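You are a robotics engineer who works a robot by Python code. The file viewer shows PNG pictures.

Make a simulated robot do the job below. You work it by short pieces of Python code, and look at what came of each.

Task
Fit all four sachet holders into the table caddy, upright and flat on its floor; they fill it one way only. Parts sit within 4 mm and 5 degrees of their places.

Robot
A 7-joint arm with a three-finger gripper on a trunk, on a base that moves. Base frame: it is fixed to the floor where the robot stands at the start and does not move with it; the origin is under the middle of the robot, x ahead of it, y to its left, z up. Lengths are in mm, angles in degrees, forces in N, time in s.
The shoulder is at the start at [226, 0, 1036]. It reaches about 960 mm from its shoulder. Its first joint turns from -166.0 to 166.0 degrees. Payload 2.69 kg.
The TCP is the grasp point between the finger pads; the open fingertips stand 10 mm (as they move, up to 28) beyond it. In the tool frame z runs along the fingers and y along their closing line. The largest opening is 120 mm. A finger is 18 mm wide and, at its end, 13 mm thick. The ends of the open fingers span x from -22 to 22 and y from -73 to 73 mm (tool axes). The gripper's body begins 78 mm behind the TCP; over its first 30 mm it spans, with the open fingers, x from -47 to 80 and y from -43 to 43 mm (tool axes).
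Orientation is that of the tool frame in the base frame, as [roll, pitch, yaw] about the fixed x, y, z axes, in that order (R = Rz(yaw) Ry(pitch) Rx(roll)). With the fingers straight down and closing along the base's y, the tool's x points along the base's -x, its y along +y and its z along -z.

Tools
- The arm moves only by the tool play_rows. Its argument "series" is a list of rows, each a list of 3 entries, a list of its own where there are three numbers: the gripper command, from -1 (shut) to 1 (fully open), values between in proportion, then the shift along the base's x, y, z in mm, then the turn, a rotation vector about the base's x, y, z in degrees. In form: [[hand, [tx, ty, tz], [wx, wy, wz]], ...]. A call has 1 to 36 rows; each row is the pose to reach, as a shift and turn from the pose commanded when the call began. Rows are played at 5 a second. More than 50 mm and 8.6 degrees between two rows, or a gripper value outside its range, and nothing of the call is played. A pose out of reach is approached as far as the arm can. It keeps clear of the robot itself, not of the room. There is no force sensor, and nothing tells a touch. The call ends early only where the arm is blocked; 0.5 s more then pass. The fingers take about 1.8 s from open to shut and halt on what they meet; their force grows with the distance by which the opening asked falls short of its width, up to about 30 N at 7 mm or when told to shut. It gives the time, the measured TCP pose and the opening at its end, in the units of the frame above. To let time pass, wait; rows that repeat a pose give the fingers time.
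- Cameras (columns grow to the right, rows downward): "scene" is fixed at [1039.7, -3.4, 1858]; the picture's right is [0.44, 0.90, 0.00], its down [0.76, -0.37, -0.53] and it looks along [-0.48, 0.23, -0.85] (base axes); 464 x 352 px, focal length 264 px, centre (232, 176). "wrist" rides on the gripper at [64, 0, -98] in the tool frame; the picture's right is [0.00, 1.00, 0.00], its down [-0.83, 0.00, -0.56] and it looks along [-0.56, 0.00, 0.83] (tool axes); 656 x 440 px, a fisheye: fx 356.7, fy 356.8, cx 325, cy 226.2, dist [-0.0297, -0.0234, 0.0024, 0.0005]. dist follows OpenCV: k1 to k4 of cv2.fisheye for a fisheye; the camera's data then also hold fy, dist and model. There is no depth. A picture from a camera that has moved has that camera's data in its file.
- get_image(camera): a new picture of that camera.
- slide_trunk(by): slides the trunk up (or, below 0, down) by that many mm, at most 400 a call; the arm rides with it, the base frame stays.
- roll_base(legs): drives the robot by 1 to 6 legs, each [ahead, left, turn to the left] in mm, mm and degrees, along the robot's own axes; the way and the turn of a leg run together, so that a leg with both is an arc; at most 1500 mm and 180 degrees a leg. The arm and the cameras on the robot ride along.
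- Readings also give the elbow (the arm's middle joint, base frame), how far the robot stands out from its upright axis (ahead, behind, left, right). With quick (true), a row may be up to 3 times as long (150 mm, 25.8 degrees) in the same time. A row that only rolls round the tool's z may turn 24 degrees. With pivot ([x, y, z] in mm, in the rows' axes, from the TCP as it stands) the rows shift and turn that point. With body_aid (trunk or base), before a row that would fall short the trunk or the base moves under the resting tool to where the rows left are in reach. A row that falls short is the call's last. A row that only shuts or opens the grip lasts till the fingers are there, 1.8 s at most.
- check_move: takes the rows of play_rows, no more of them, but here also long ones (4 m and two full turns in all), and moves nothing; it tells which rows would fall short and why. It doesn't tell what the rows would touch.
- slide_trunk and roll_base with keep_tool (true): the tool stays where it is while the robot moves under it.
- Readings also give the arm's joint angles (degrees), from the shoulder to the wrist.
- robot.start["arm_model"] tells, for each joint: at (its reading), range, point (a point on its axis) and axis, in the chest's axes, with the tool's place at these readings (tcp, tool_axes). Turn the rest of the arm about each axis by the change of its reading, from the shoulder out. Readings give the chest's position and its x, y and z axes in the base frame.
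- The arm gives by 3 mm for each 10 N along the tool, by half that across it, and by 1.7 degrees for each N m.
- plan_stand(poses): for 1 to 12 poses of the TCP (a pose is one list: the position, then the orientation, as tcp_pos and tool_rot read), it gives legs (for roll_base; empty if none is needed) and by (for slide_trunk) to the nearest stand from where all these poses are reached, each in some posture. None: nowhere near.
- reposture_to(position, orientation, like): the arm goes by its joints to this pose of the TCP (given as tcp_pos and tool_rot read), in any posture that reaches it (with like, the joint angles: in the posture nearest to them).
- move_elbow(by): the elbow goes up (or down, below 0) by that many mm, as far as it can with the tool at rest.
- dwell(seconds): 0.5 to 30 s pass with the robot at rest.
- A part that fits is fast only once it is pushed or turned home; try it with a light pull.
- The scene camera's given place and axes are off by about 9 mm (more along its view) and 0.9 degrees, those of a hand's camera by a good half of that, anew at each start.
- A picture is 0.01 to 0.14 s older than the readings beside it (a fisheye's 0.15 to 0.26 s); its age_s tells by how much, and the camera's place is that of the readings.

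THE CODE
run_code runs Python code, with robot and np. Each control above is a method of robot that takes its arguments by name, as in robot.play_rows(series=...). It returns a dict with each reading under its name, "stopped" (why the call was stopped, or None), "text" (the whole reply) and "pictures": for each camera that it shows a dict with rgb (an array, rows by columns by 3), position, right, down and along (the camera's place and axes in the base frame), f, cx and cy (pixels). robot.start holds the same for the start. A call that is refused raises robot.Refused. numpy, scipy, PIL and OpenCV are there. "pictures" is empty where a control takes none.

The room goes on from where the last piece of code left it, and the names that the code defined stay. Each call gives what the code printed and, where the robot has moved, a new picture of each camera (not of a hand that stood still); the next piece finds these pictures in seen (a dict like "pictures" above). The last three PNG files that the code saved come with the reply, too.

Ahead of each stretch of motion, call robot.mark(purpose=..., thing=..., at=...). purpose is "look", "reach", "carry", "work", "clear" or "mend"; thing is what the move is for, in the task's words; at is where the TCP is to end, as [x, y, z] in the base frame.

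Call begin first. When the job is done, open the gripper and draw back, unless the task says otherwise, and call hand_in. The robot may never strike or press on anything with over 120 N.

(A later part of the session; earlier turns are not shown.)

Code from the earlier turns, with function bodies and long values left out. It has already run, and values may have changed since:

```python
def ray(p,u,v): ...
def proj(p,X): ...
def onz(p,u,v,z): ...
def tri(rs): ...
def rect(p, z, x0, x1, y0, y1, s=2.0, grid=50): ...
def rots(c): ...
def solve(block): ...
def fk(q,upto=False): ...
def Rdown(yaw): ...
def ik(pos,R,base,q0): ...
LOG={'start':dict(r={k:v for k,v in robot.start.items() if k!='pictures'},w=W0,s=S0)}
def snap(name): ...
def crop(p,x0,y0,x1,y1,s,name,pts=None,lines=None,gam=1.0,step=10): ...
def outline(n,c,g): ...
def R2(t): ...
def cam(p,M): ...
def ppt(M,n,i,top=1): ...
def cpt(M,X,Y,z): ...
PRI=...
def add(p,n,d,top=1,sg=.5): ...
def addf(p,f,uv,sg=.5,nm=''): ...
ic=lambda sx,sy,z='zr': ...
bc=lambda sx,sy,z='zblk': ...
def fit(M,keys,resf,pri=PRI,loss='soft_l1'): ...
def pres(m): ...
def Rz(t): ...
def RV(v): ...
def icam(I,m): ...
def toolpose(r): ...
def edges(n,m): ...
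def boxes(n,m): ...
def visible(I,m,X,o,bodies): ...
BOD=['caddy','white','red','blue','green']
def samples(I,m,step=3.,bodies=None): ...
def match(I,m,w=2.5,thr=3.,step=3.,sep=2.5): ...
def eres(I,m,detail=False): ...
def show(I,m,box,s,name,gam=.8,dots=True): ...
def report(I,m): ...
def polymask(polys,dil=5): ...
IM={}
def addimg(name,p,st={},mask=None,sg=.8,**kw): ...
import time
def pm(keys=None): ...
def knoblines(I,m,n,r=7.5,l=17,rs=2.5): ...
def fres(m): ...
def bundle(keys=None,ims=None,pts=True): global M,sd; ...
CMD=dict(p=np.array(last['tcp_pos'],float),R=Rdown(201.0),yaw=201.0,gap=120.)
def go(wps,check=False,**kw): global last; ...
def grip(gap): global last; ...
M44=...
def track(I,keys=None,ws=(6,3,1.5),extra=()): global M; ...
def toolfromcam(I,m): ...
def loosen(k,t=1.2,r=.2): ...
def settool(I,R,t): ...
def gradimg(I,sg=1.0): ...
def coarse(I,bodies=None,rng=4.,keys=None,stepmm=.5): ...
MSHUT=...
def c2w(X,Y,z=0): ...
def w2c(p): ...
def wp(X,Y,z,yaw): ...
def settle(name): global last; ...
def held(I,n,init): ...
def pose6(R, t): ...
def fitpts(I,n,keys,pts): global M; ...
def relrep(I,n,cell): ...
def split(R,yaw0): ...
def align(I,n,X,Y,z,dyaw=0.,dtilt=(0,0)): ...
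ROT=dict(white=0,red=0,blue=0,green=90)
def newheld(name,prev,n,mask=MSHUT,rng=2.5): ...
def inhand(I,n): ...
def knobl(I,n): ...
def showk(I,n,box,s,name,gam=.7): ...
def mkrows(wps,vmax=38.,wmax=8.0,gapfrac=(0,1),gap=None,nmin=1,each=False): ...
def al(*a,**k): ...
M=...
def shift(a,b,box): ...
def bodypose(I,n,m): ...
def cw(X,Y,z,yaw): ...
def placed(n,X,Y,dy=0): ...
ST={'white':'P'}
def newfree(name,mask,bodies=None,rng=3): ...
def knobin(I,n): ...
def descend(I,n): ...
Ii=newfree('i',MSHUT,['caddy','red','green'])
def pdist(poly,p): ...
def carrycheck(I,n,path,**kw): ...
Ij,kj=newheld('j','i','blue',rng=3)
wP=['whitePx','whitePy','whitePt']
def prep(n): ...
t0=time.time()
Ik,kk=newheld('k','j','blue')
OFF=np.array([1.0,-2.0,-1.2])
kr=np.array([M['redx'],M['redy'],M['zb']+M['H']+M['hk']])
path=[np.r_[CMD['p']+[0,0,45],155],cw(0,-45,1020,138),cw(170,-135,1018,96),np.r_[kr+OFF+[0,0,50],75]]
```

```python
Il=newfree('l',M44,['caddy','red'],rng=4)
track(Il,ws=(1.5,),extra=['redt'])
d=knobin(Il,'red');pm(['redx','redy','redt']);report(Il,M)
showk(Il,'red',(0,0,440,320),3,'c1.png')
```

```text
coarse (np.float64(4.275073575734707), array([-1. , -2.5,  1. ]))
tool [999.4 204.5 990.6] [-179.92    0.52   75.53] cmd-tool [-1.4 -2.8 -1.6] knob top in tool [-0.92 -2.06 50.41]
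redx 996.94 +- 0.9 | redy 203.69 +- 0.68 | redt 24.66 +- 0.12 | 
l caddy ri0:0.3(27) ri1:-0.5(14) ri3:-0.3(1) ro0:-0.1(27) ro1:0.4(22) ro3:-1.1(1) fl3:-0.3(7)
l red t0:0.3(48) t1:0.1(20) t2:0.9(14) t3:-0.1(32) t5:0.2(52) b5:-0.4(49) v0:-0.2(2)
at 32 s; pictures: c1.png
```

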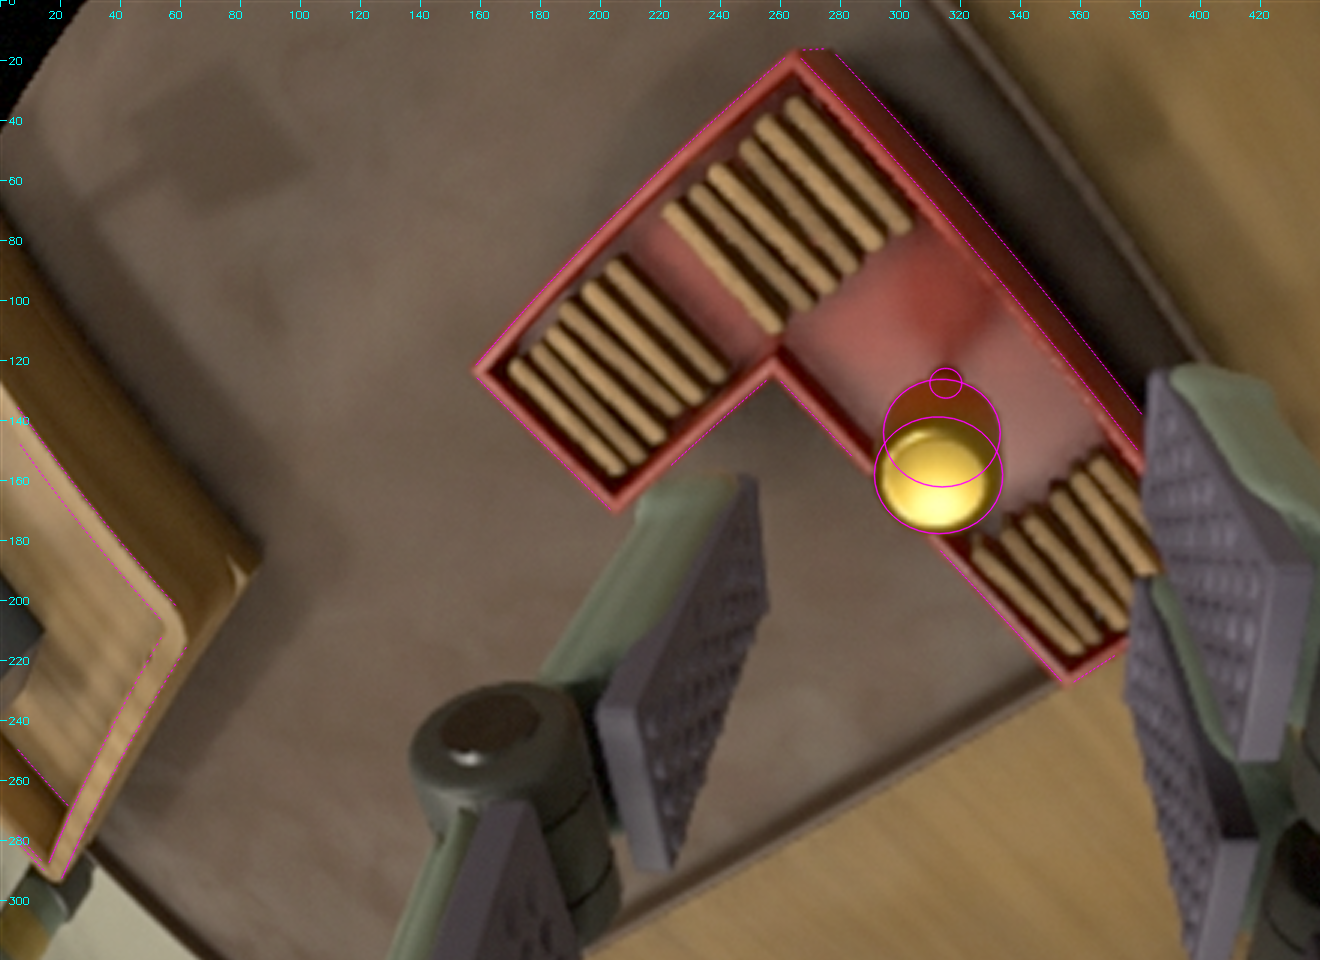

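```python
descend(Il,'red')
L=snap('m');L['cmd']={k:np.copy(v) for k,v in CMD.items()}
Im=newfree('m',MSHUT,['caddy','red'],rng=4)
km=held(Im,'red',[M['redx'],M['redy'],M['zb'],M['redt'],0,0]);track(Im,keys=[],ws=(2.5,1.5),extra=km)
inhand(Im,'red');relrep(Im,'red',(1.5,-1));report(Im,M)
showk(Im,'red',(0,0,440,320),3,'c1.png')
pr_=[al(Im,'red',X,Y,z,dy) for X,Y,z,dy in [(264,-178,885,3),(215,-150,925,2),(120,-75,938,0.5),(60.6,-42,932,0)]]
for p in pr_: p[4:]=0
carrycheck(Im,'red',pr_,vmax=32)
```

```text
4 rows; stopped: None | cmd [995.2 201.  938.6] 75.0 | tcp [994.6, 200.7, 940.2] [-179.9, 0.0, 75.2] gap 33.5 q [49.9, 105.7, -94.0, 57.0, -74.6, 95.3, -46.9] t 33.2
grip None [994.6, 200.8, 940.2] [-179.9, 0.0, 75.2] gap 17.1
coarse (np.float64(3.832670665095844), array([-1.5, -0.5, -3. ]))
tool [997.3 204.1 941.6] [179.99   0.83  75.5 ] knob top in tool [-0.22 -0.36  1.44] axis [-0.68 -0.17]
red in caddy: knob-cell bottom [ 265.11 -178.92  863.22] target [ 60.36 -40.24] yaw 3.33 tiltX -0.23 tiltY -0.06
 bottom corners [[280.8, -118.5, 863.0], [202.3, -123.0, 862.9], [204.6, -161.3, 863.1], [244.7, -159.0, 863.1], [249.4, -239.4, 863.4], [287.7, -237.1, 863.5]]
m caddy ri0:0.7(10) ro0:0.3(16)
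m red t0:0.1(61) t1:-0.1(26) t2:0.1(25) t3:0.5(2) t5:0.0(39) b5:0.1(40) v0:0.1(5)
[ 265. -179.] zbot 874 yaw 75 card 202 tcp-card 286 {'white': 292, 'blue': 280, 'green': 319}
[ 253. -172.] zbot 900 yaw 74 card 189 tcp-card 273 {'white': 279, 'blue': 267, 'green': 311}
[ 231. -160.] zbot 915 yaw 74 card 165 tcp-card 248 {'white': 254, 'blue': 242, 'green': 297}
[ 207. -145.] zbot 923 yaw 74 card 138 tcp-card 221 {'white': 227, 'blue': 214, 'green': 281}
[ 184. -126.] zbot 928 yaw 73 card 109 tcp-card 192 {'white': 197, 'blue': 186, 'green': 262}
[ 161. -107.] zbot 932 yaw 73 card 81 tcp-card 163 {'white': 168, 'blue': 159, 'green': 242}
[139. -88.] zbot 934 yaw 72 card 54 tcp-card 134 {'white': 139, 'blue': 132, 'green': 223}
[114. -72.] zbot 934 yaw 72 card 33 tcp-card 107 {'white': 110, 'blue': 106, 'green': 208}
[ 88. -57.] zbot 932 yaw 72 card 18 tcp-card 82 {'white': 83, 'blue': 79, 'green': 198}
[ 70. -47.] zbot 930 yaw 72 card 8 tcp-card 69 {'white': 66, 'blue': 61, 'green': 194}
[ 61. -42.] zbot 928 yaw 72 card 4 tcp-card 63 {'white': 58, 'blue': 52, 'green': 193}
every row is in reach
at 34 s; pictures: scene, wrist, c1.png
```

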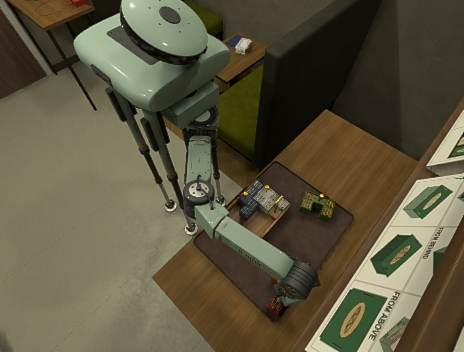

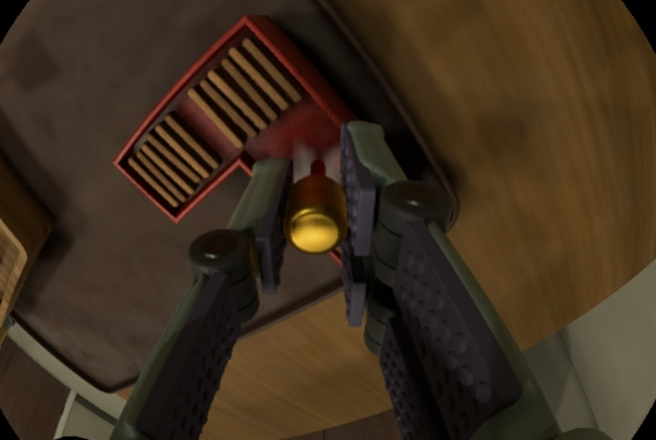

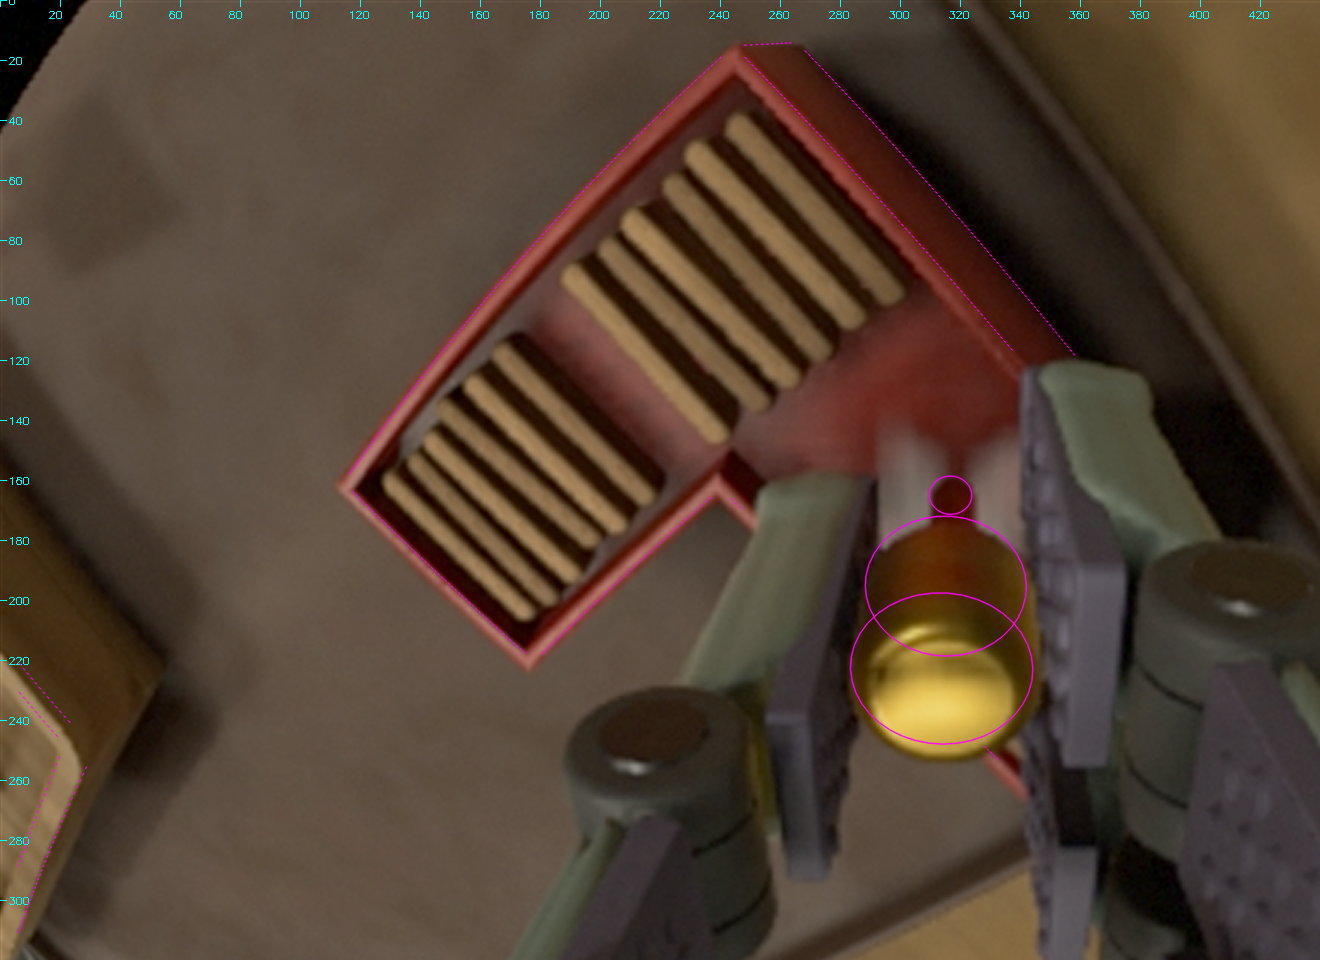

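```python
Rl,tl_=toolfromcam(Il,M);settool(Im,Rl,tl_+LOG['m']['cmd']['p']-LOG['l']['cmd']['p']+[0,0,-1.])
km=held(Im,'red',[M['redx'],M['redy'],M['zb'],M['redt'],0,0])
Im['bodies']=['caddy'];track(Im,ws=(2.,1.5));Im['bodies']=['caddy','red']
fitpts(Im,'red',km,[('A',1,(245.5,14.7)),('B',1,(112,162)),('C',1,(176.3,223.7)),('D',1,(239.5,166)),('A',0,(266,14.5))])
track(Im,keys=[],ws=(1.5,1.25),extra=km)
inhand(Im,'red');relrep(Im,'red',(1.5,-1));report(Im,M)
showk(Im,'red',(0,0,440,320),3,'c1.png')
pr_=[al(Im,'red',X,Y,z,dy) for X,Y,z,dy in [(264,-178,885,3),(215,-150,918,2),(120,-78,924,0.5),(65.5,-45.5,917,0)]]
for p in pr_: p[4:]=0
carrycheck(Im,'red',pr_,vmax=32)
```

```text
pt res [-0.1  0.2 -0.2  0.4 -0.2 -0.1  0.2 -0.4  0.4  0. ]
tool [995.8 203.5 938.3] [-1.7986e+02 -8.0000e-02  7.5530e+01] knob top in tool [ 0.12 -0.05 -1.32] axis [-0.12 -0.51]
red in caddy: knob-cell bottom [ 264.37 -178.59  862.7 ] target [ 60.36 -40.24] yaw 3.43 tiltX -0.06 tiltY -0.42
 bottom corners [[280.0, -118.1, 862.7], [201.5, -122.8, 862.2], [203.8, -161.1, 862.2], [244.0, -158.7, 862.5], [248.8, -239.1, 862.6], [287.1, -236.8, 862.9]]
m caddy ri0:0.1(8) ri1:-0.5(5) ro0:-0.0(15) ro1:0.4(6)
m red t0:0.0(62) t1:-0.0(26) t3:-0.2(2) t5:0.0(39) b5:0.0(39) v0:-0.5(5)
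[ 264. -178.] zbot 873 yaw 75 card 201 tcp-card 285 {'white': 292, 'blue': 280, 'green': 319}
[ 254. -172.] zbot 897 yaw 74 card 190 tcp-card 274 {'white': 280, 'blue': 268, 'green': 311}
[ 232. -160.] zbot 910 yaw 74 card 165 tcp-card 249 {'white': 255, 'blue': 243, 'green': 297}
[ 208. -145.] zbot 915 yaw 73 card 138 tcp-card 222 {'white': 227, 'blue': 215, 'green': 281}
[ 185. -128.] zbot 918 yaw 73 card 111 tcp-card 194 {'white': 199, 'blue': 188, 'green': 263}
[ 162. -110.] zbot 919 yaw 73 card 83 tcp-card 166 {'white': 171, 'blue': 161, 'green': 244}
[140. -92.] zbot 920 yaw 72 card 57 tcp-card 138 {'white': 142, 'blue': 135, 'green': 226}
[116. -75.] zbot 920 yaw 72 card 37 tcp-card 111 {'white': 115, 'blue': 108, 'green': 211}
[ 92. -60.] zbot 918 yaw 72 card 22 tcp-card 87 {'white': 88, 'blue': 83, 'green': 200}
[ 75. -50.] zbot 915 yaw 72 card 12 tcp-card 73 {'white': 71, 'blue': 66, 'green': 195}
[ 66. -46.] zbot 913 yaw 72 card 7 tcp-card 67 {'white': 63, 'blue': 57, 'green': 194}
every row is in reach
at 34 s; pictures: scene, wrist, c1.png
```

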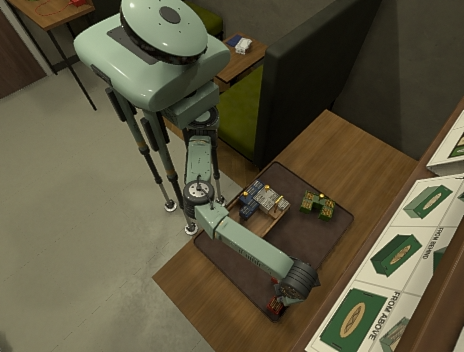

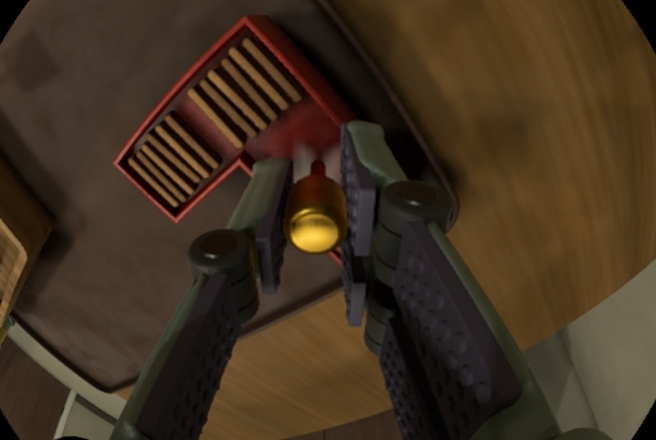

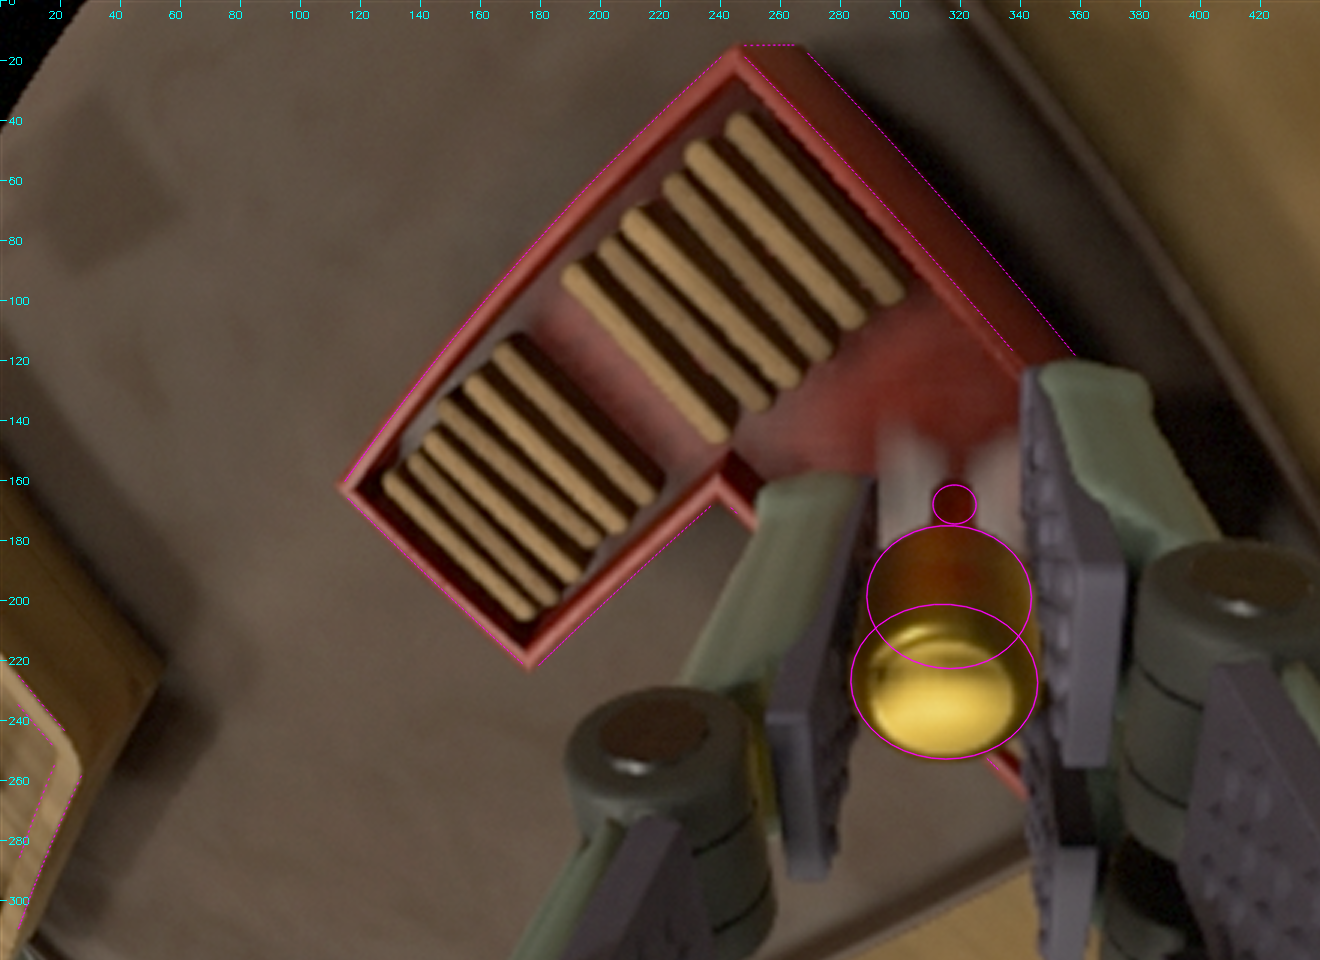

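```python
robot.mark(purpose='carry',thing='red sachet holder',at=[756,257,952])
go(pr_,vmax=32)
L=settle('n')
In,kn=newheld('n','m','red',rng=4)
showk(In,'red',(0,0,656,410),2,'c1.png')
```

```text
11 rows; stopped: None | cmd [761.8 251.4 992.9] 71.57 | tcp [762.2, 252.2, 994.3] [180.0, 0.0, 71.6] gap 17.1 q [75.1, 112.7, -75.1, 111.5, -63.4, 94.5, -10.0] t 36.9
settled [762.3, 252.3, 994.2] [180.0, 0.0, 71.6] 17.1 37.4
at 37 s; pictures: scene, wrist, c1.png
```

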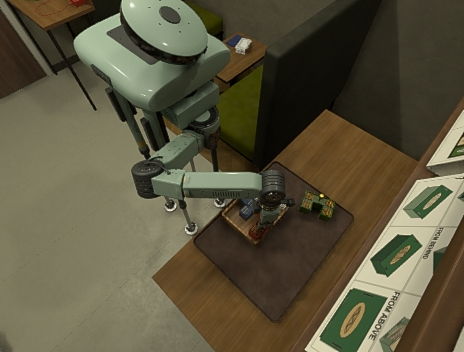

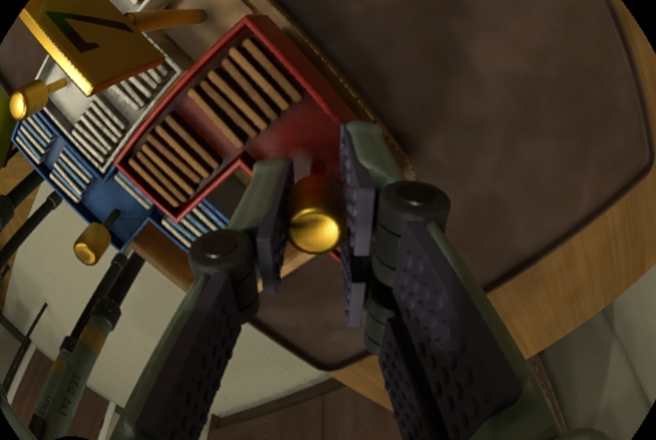

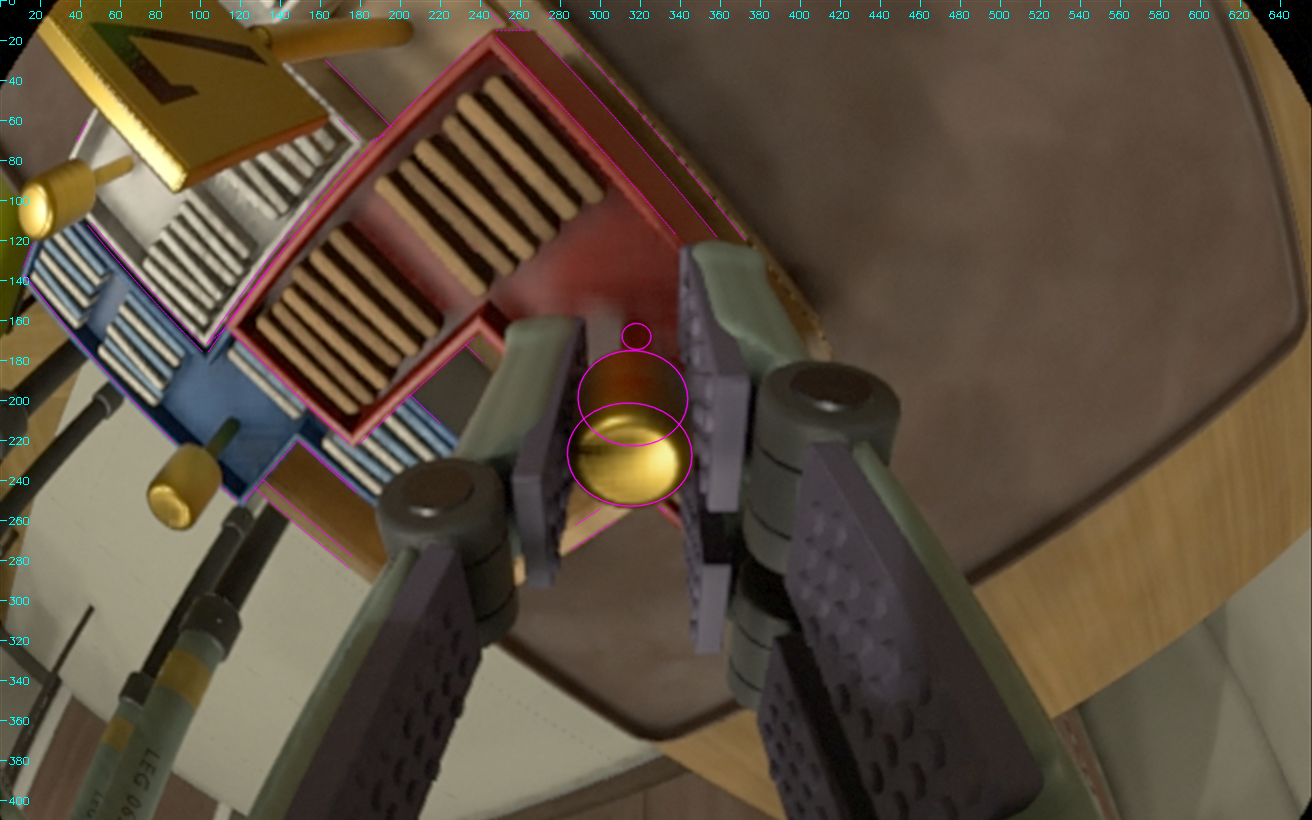

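```python
bP=['bluePx','bluePy','bluePt']
for k in bP: PRI[k]=(M[k],.7 if k[-1]!='t' else .3)
for k in wP: PRI[k]=(M[k],.5 if k[-1]!='t' else .2)
track(In,ws=(2.5,2,1.5),extra=kn+bP+wP)
inhand(In,'red');relrep(In,'red',(1.5,-1));prep('white');prep('blue');report(In,M)
print([round(M['n_%s%d'%(a,i)],2) for a in 'tr' for i in range(3)])
show(In,M,(0,0,230,300),4.4,'c1.png');show(In,M,(200,0,430,300),4.4,'c2.png',gam=.6)
```

```text
tool [764.  254.  993.8] [-179.58   -0.26   72.38] knob top in tool [-0.52 -0.18  1.61] axis [-0.82 -0.14]
red in caddy: knob-cell bottom [ 67.12 -45.11 915.2 ] target [ 60.36 -40.24] yaw 0.22 tiltX 1.01 tiltY -0.47
 bottom corners [[86.1, 14.4, 916.4], [7.5, 14.1, 915.7], [7.6, -24.3, 915.1], [47.9, -24.1, 915.4], [48.2, -104.6, 914.0], [86.5, -104.5, 914.3]]
white placed at [-19.8   81.12] yaw 0.53 zp 875.96
blue placed at [-60.31   0.61] yaw -0.32 zp 875.96
n caddy ri0:0.2(6) ri1:-1.2(4) ri3:0.3(19) ro0:-0.2(10) ro1:0.2(43) ro3:-0.1(19) fl3:-0.0(1) bt1:-1.2(3) bt3:-0.1(14)
n white t0:-0.3(10) t1:0.1(37) t2:-0.4(4) t5:0.1(6) v2:0.7(1)
n red t0:0.4(45) t1:-0.1(26) t2:0.2(25) t3:0.4(2) t5:0.0(38) b5:-0.1(41) v0:-0.4(5)
n blue t0:-0.0(32) t1:0.2(7) t4:0.2(8) t5:0.3(1) t6:0.9(2) t7:0.5(4) b4:-0.4(4)
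[np.float64(1.19), np.float64(1.71), np.float64(0.31), np.float64(0.28), np.float64(0.3), np.float64(0.52)]
at 37 s; pictures: c1.png, c2.png
```

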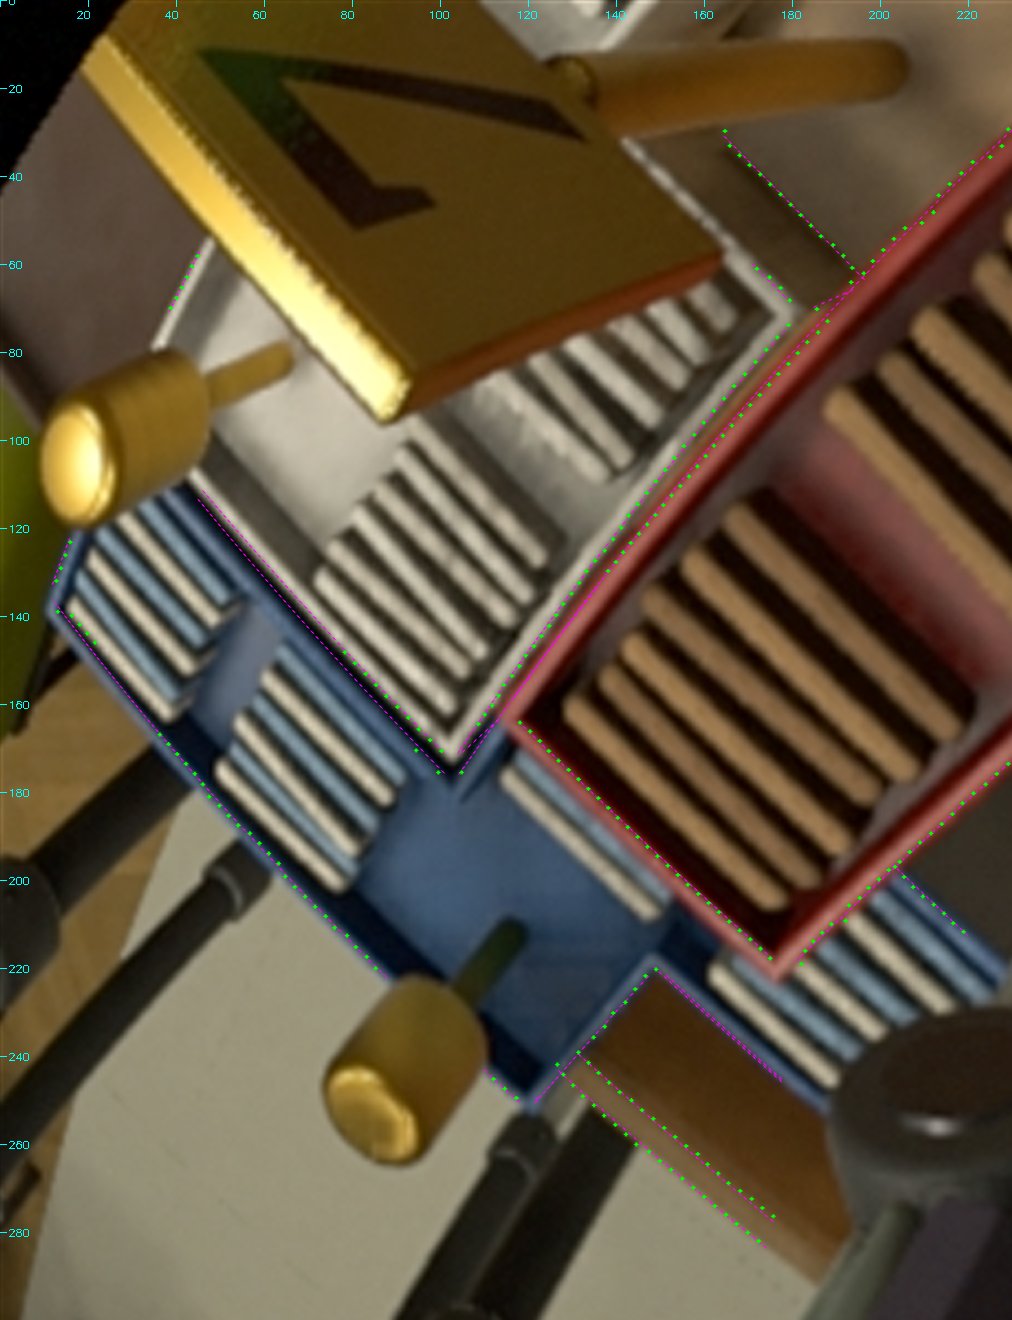

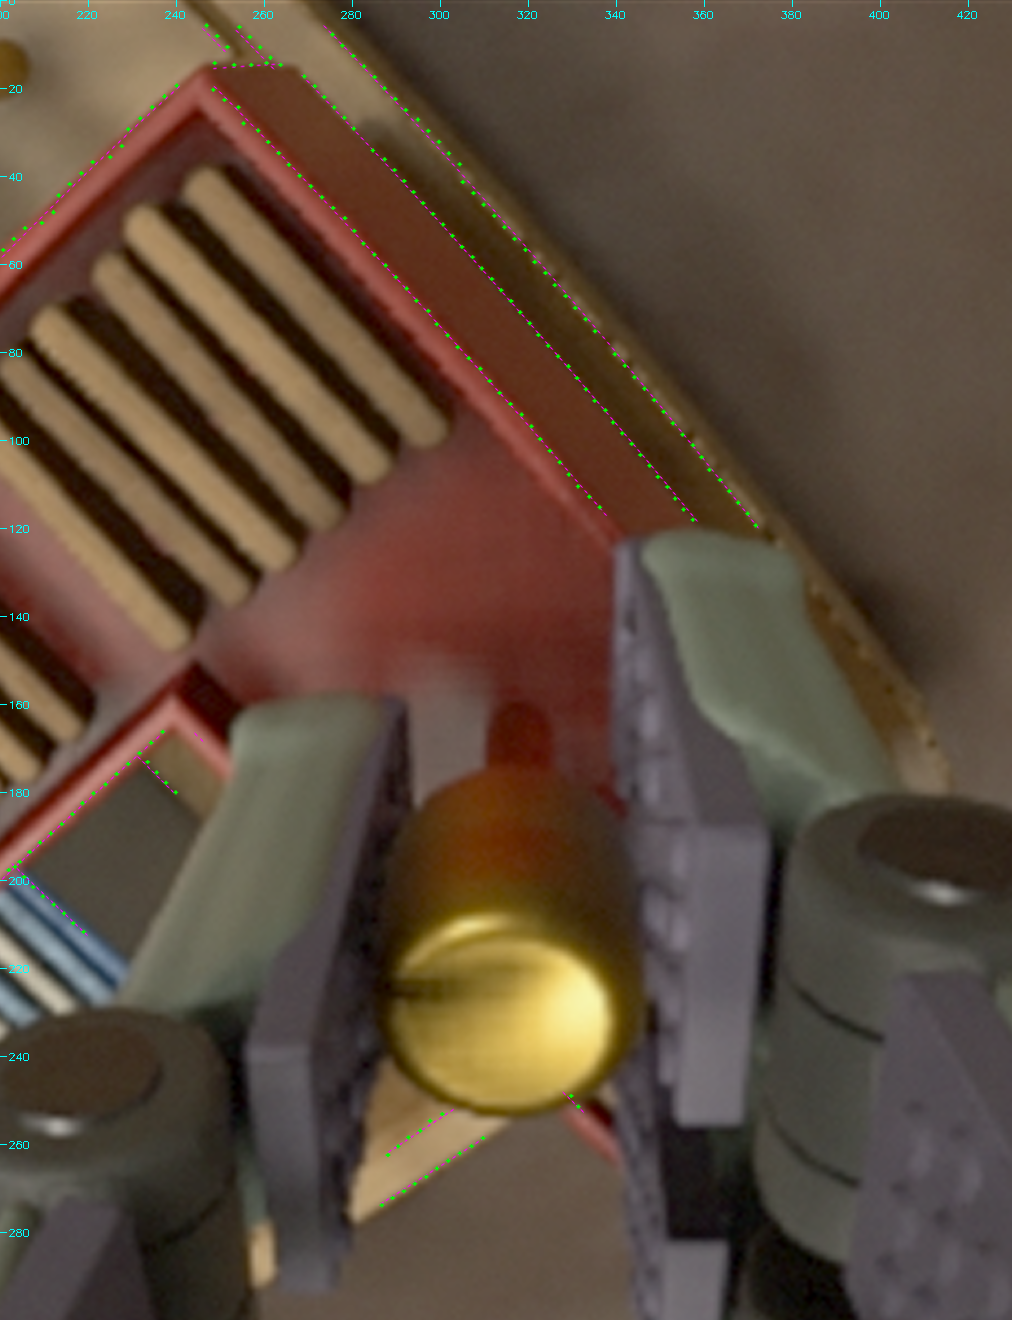

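```python
_edges=edges;_bp2=bodypose;_boxes=boxes
def edges(n,m):
    if n!='tray': return _edges(n,m)
    x0,x1,y0,y1,z=m['tx0'],m['tx1'],m['ty0'],m['ty1'],m['tz'];r=25
    return [(np.array([x0+r,y0,z]),np.array([x1-r,y0,z]),'y0'),(np.array([x1,y0+r,z]),np.array([x1,y1-r,z]),'x1'),(np.array([x0+r,y1,z]),np.array([x1-r,y1,z]),'y1'),(np.array([x0,y0+r,z]),np.array([x0,y1-r,z]),'x0')]
def bodypose(I,n,m):
    if n=='tray': return Rz(m['tt']),np.array([684.,272.,0])
    return _bp2(I,n,m)
M.update(tt=M['ct'],tz=866.)
for nm,uvs in [('a',[(141,150),(170,260),(400,351),(480,343),(400,38),(612,150)]),('n',[(640,80),(600,215),(530,264),(290,353)]),('e',[(570,150),(400,398)]),('l',[(350,48),(280,266)])]:
    q=icam(IM[nm],M);print(nm,[ (R2(-M['tt'])@(onz(q,*uv,866)[:2]-[684,272])).round().tolist() for uv in uvs])
```

```text
a [[-5.0, -268.0], [137.0, -269.0], [311.0, 28.0], [308.0, 159.0], [-103.0, -18.0], [-22.0, 266.0]]
n [[309.0, -164.0], [218.0, -260.0], [132.0, -259.0], [-107.0, -210.0]]
e [[-8.0, 267.0], [316.0, 179.0]]
l [[304.0, -159.0], [170.0, -260.0]]
at 37 s; pictures: none, as the robot has not moved
```

```python
M.update(tx0=-104.,tx1=310.,ty0=-265.,ty1=266.,tz=866.)
tk=['tx0','tx1','ty0','ty1','tz','tt']
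def withtray(I): I['bodies']=[b for b in I.get('bodies',BOD) if b!='tray']+['tray']
names=[k for k in 'abdefghijk']
old={k:list(IM[k].get('bodies',BOD)) for k in names}
for k in names: IM[k]['bodies']=['tray']
for w in (7,4,2.5):
    for k in names: match(IM[k],M,w,step=6.,thr=5)
    M,sd_,s=fit(M,tk,lambda m:np.concatenate([eres(IM[k],m) for k in names]),pri={})
pm(tk)
for k in names: report(IM[k],M)
show(IM['a'],M,(0,0,656,440),2,'c1.png');show(IM['h'],M,(0,0,656,440),2,'c2.png')
crop(In['p'],440,0,656,330,4,'c3.png',lines=[proj(icam(In,M),np.array([a+(b-a)*s for s in np.linspace(0,1,60)])@Rz(M['tt']).T+[684,272,0]) for a,b,_ in edges('tray',M)[:2]],gam=.6)
for k in names: IM[k]['bodies']=old[k]
```

```text
tx0 -101.0 +- 0 | tx1 305.86 +- 0 | ty0 -259.42 +- 0 | ty1 258.47 +- 0 | tz 871.34 +- 0 | tt 21.67 +- 0 | 
a tray y0:0.1(43) x1:0.5(35) y1:-0.2(13) x0:-0.1(75)
b tray y0:-0.4(31) x1:-0.1(24) y1:1.0(1)
d tray y0:-0.5(38) x1:-0.4(26)
e tray y0:0.0(24) x1:-0.4(16) y1:-1.3(36) x0:0.1(33)
f tray y0:0.3(21) x1:-0.1(14) y1:0.8(36) x0:0.3(7)
g tray y0:0.3(19) x1:-0.8(21) y1:1.3(19)
h tray y0:0.1(32) x1:0.0(32)
i tray y0:-0.5(26) x1:0.1(33)
j tray y0:0.9(31) x1:0.1(12) y1:-0.6(9) x0:0.0(55)
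k tray y0:0.4(20) x1:-0.1(8) x0:-0.1(62)
at 37 s; pictures: c1.png, c2.png, c3.png
```

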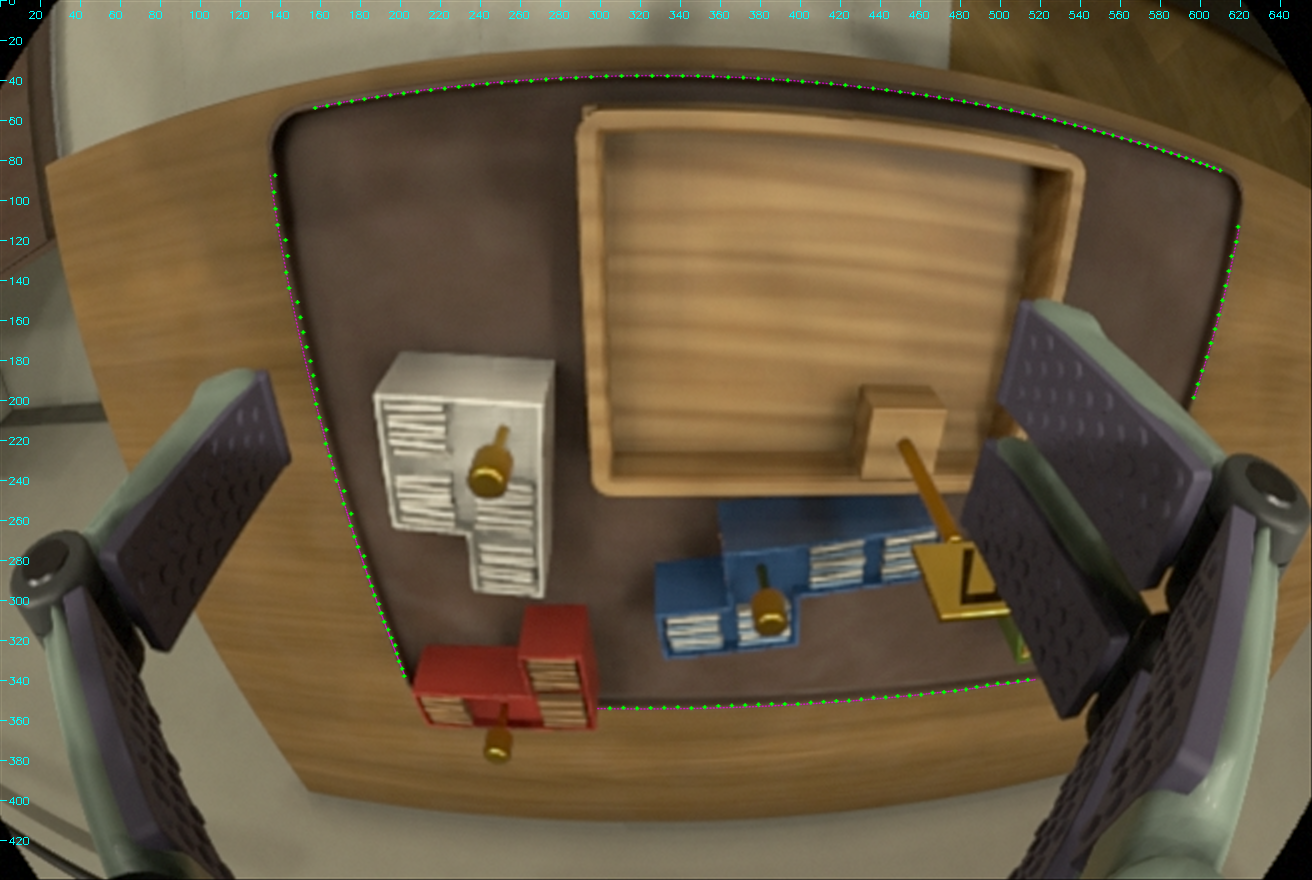

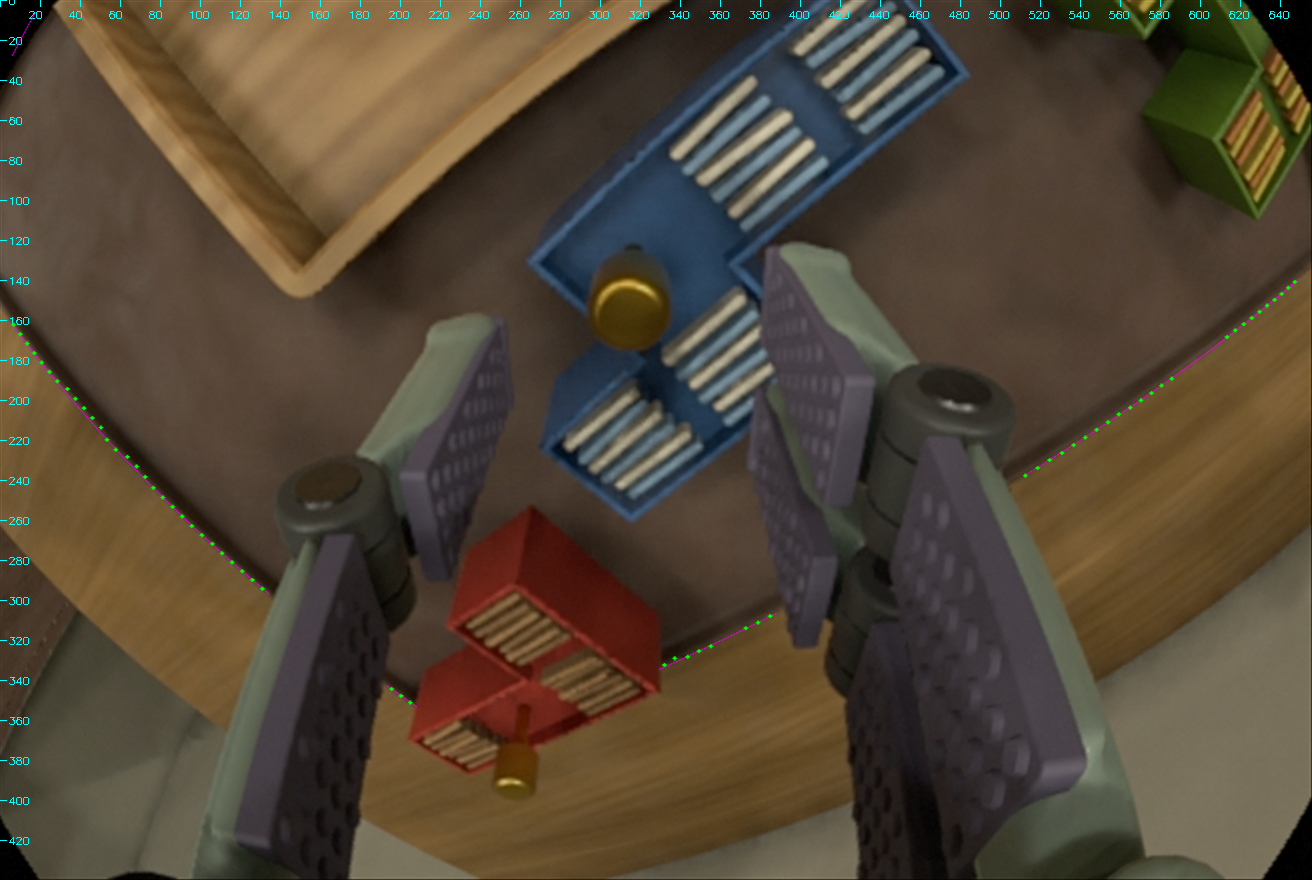

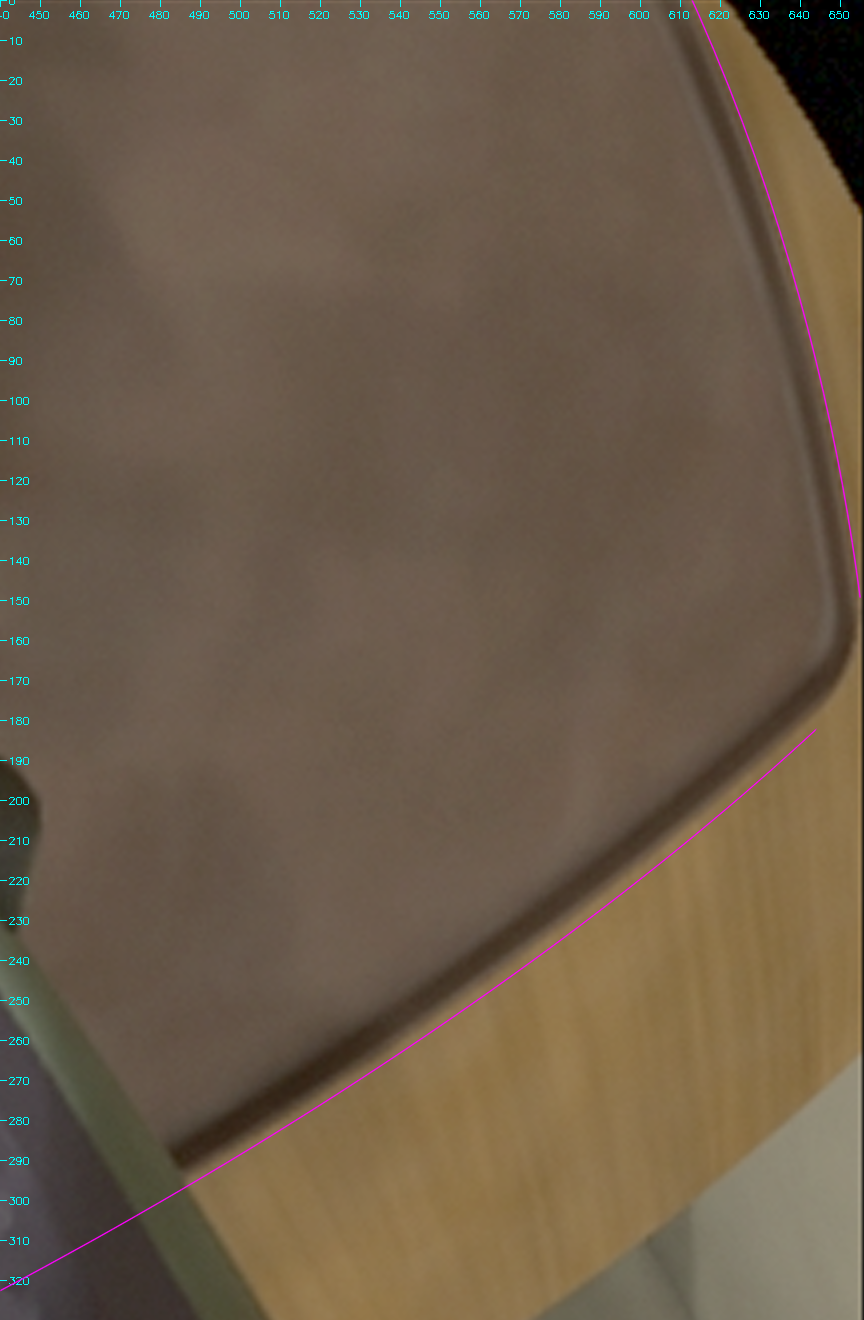

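```python
ck=lambda nm:[nm+'_%s%d'%(a,i) for a in 'tr' for i in range(3)]
def corner(I,n,ch,top,m):
    R,t=bodypose(I,n,m);return R@np.r_[outline(n,m['c'],m['g'])['ABCDEFGH'.index(ch)],m['H']*top]+t
In['pts']=[('white','B',1,(102.5,174)),('white','C',1,(180,72)),('blue','B',1,(120.5,252)),('blue','C',1,(149.3,220)),('blue','A',1,(10.5,139)),('red','A',1,(245.5,14.7)),('red','B',1,(112.3,162)),('red','C',1,(176.3,223.7)),('red','D',1,(239.5,166)),('red','A',0,(266,14.5))]
Im['pts']=[('red','A',1,(245.5,14.7)),('red','B',1,(112,162)),('red','C',1,(176.3,223.7)),('red','D',1,(239.5,166)),('red','A',0,(266,14.5))]
_eres=eres
def eres(I,m,detail=False):
    r=_eres(I,m,detail)
    if detail or not I.get('pts'): return r
    q=icam(I,m);return np.r_[r,np.concatenate([proj(q,corner(I,n,ch,top,m))[0]-uv for n,ch,top,uv in I['pts']])/.5]
for k in bP: M[k]=PRI[k][0]
for k in wP: M[k]=PRI[k][0]
In['bodies']=['tray'];In['skip']={('caddy','ro1'),('red','t1'),('red','t2')};Im['skip']={('red','t2')}
track(In,ws=(6,3),extra=kn)
In['bodies']=BOD+['tray'];track(In,ws=(1.5,1.25),extra=kn+bP+wP)
inhand(In,'red');relrep(In,'red',(1.5,-1));prep('white');prep('blue');report(In,M)
for k in bP+wP: PRI.pop(k)
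IM['k']['st']['blue']='_k'
for k in 'abcdefghijklmn':
    withtray(IM[k]);IM[k].setdefault('skip',set()).add(('tray','y1'));match(IM[k],M,1.5 if k not in 'lm' else 2.5,step=4.)
t0=time.time();bundle();print(time.time()-t0);pm()
inhand(Im,'red');inhand(In,'red');relrep(In,'red',(1.5,-1));prep('white');prep('blue');report(In,M)
for k in 'abcdefghijklmn': print(k,[round(float(M[x]),2) for x in ck(k)])
show(In,M,(0,0,300,300),4,'c1.png')
```

```text
tool [765.6 253.5 995.2] [-179.65   -0.32   71.87] knob top in tool [-0.1  -0.03 -1.31] axis [-0.36 -0.35]
red in caddy: knob-cell bottom [ 68.77 -46.57 919.53] target [ 60.36 -40.24] yaw -0.49 tiltX 0.53 tiltY -0.44
 bottom corners [[88.5, 12.7, 920.2], [9.9, 13.4, 919.6], [9.5, -25.0, 919.3], [49.8, -25.4, 919.6], [49.1, -105.8, 918.8], [87.5, -106.2, 919.1]]
white placed at [-18.82  81.12] yaw 0.14 zp 875.96
blue placed at [-59.89   0.47] yaw 0.04 zp 875.96
n caddy ri0:-1.1(3) ri1:0.2(3) ri3:0.6(18) ro3:0.1(18) fl3:0.6(1) bt1:0.7(1) bt2:0.9(1) bt3:-0.0(10)
n white t0:0.1(25) t1:0.0(28) t3:-0.4(1) t5:-0.6(5) v2:0.6(1)
n red t0:-0.0(26) t3:0.2(3) t5:0.0(36) b5:-0.0(41) v0:-0.0(5)
n blue t0:0.5(33) t1:0.1(11) t4:0.2(8) t5:0.2(1) t6:0.4(22) t7:-0.7(5) b4:-0.7(4)
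n tray y0:0.1(66) x1:-0.9(15) x0:0.6(30)
118.39450931549072
c 40.19 +- 0.08 | g 0.93 +- 0.02 | zb 863.48 +- 0.51 | H 42.91 +- 0.12 | hk 34.17 +- 1.89 | cx 684.65 +- 0.31 | cy 271.71 +- 0.3 | ct 21.56 +- 0.1 | m 0.42 +- 0.08 | zr 900.41 +- 0.45 | zf 874.17 +- 0.49 | zblk 899.81 +- 0.47 | gb 0.69 +- 0.06 | whitex 788.25 +- 0.36 | whitey 151.67 +- 0.35 | whitet 16.32 +- 0.11 | redx 996.44 +- 0.61 | redy 202.87 +- 0.56 | redt 24.38 +- 0.11 | bluex 821.96 +- 0.41 | bluey 300.46 +- 0.35 | bluet 29.32 +- 0.11 | greenx 757.07 +- 0.6 | greeny 518.26 +- 0.62 | greent -49.02 +- 0.15 | wt0 2.59 +- 0.22 | wr0 -0.09 +- 0.05 | wt1 -1.52 +- 0.16 | wr1 0.14 +- 0.07 | wt2 16.37 +- 0.24 | wr2 -0.09 +- 0.08 | st0 0.04 +- 4.0 | sr0 -0.39 +- 0.25 | st1 2.6 +- 4.49 | sr1 -0.2 +- 0.22 | st2 6.48 +- 3.01 | sr2 -0.56 +- 0.19 | bev 1.59 +- 0.05 | wt 8.86 +- 0.05 | gbot -0.06 +- 0.05 | zp 875.9 +- 0.5 | whitePx 637.15 +- 0.37 | whitePy 340.18 +- 0.4 | whitePt 21.67 +- 0.13 | bluePx 628.58 +- 0.37 | bluePy 250.01 +- 0.38 | bluePt 21.69 +- 0.18 | tt 21.61 +- 0.1 | tz 872.09 +- 0.51 | tx0 -101.28 +- 0.37 | tx1 304.87 +- 0.67 | ty0 -259.36 +- 0.49 | ty1 237.94 +- 4.65 | 
tool [995.5 203.3 938.6] [-1.799e+02 -4.000e-02  7.570e+01] knob top in tool [ 0.19  0.   -1.58] axis [-0.24 -0.29]
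tool [765.5 252.9 995.3] [-179.67   -0.27   71.84] knob top in tool [ 0.12 -0.04 -1.58] axis [-0.3  -0.29]
red in caddy: knob-cell bottom [ 68.75 -46.5  919.8 ] target [ 60.28 -40.19] yaw -0.46 tiltX 0.46 tiltY -0.34
 bottom corners [[88.4, 12.7, 920.4], [9.9, 13.3, 919.9], [9.6, -25.0, 919.6], [49.8, -25.3, 919.9], [49.1, -105.7, 919.2], [87.4, -106.0, 919.4]]
white placed at [-19.02  81.13] yaw 0.11 zp 875.9
blue placed at [-60.13   0.43] yaw 0.13 zp 875.9
n caddy ri0:-1.1(2) ri1:0.1(3) ri3:0.6(14) ro3:-0.0(14) bt1:0.6(1) bt2:0.9(1) bt3:0.1(6)
n white t0:0.0(18) t1:0.0(23) t3:0.2(1) t5:-0.8(4)
n red t0:-0.0(18) t3:0.2(2) t5:0.0(28) b5:-0.0(31) v0:-0.1(3)
n blue t0:0.5(29) t1:0.2(8) t4:0.3(5) t5:-0.0(1) t6:0.3(19) b4:-0.7(3)
n tray y0:0.1(48) x1:-0.9(27) x0:0.3(23)
a [0.28, -0.85, -0.62, 0.18, -0.02, -0.1]
b [0.91, 1.25, -1.22, 0.22, 0.08, 0.09]
c [0.62, 0.31, 5.78, 0.18, -0.0, 0.16]
d [0.22, 0.0, -0.43, 0.23, 0.01, 0.15]
e [0.1, 1.33, 0.22, -0.03, 0.08, -0.04]
f [-0.06, 0.43, 0.47, 0.1, -0.0, 0.06]
g [-3.65, 0.01, 0.97, 0.14, -0.1, 0.18]
h [-0.13, 0.43, -0.47, -0.01, -0.09, -0.02]
i [-0.23, 0.18, 0.7, -0.01, 0.06, 0.11]
j [-0.58, 0.31, 0.32, 0.03, -0.02, -0.02]
k [-0.26, 1.86, -0.65, 0.11, -0.02, 0.06]
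l [-1.0, 3.06, 0.83, -0.48, -0.45, 0.12]
m [-0.34, 0.22, 0.01, -0.03, -0.04, 0.1]
n [3.06, 0.44, 1.85, 0.27, 0.21, -0.03]
at 37 s; pictures: c1.png
```

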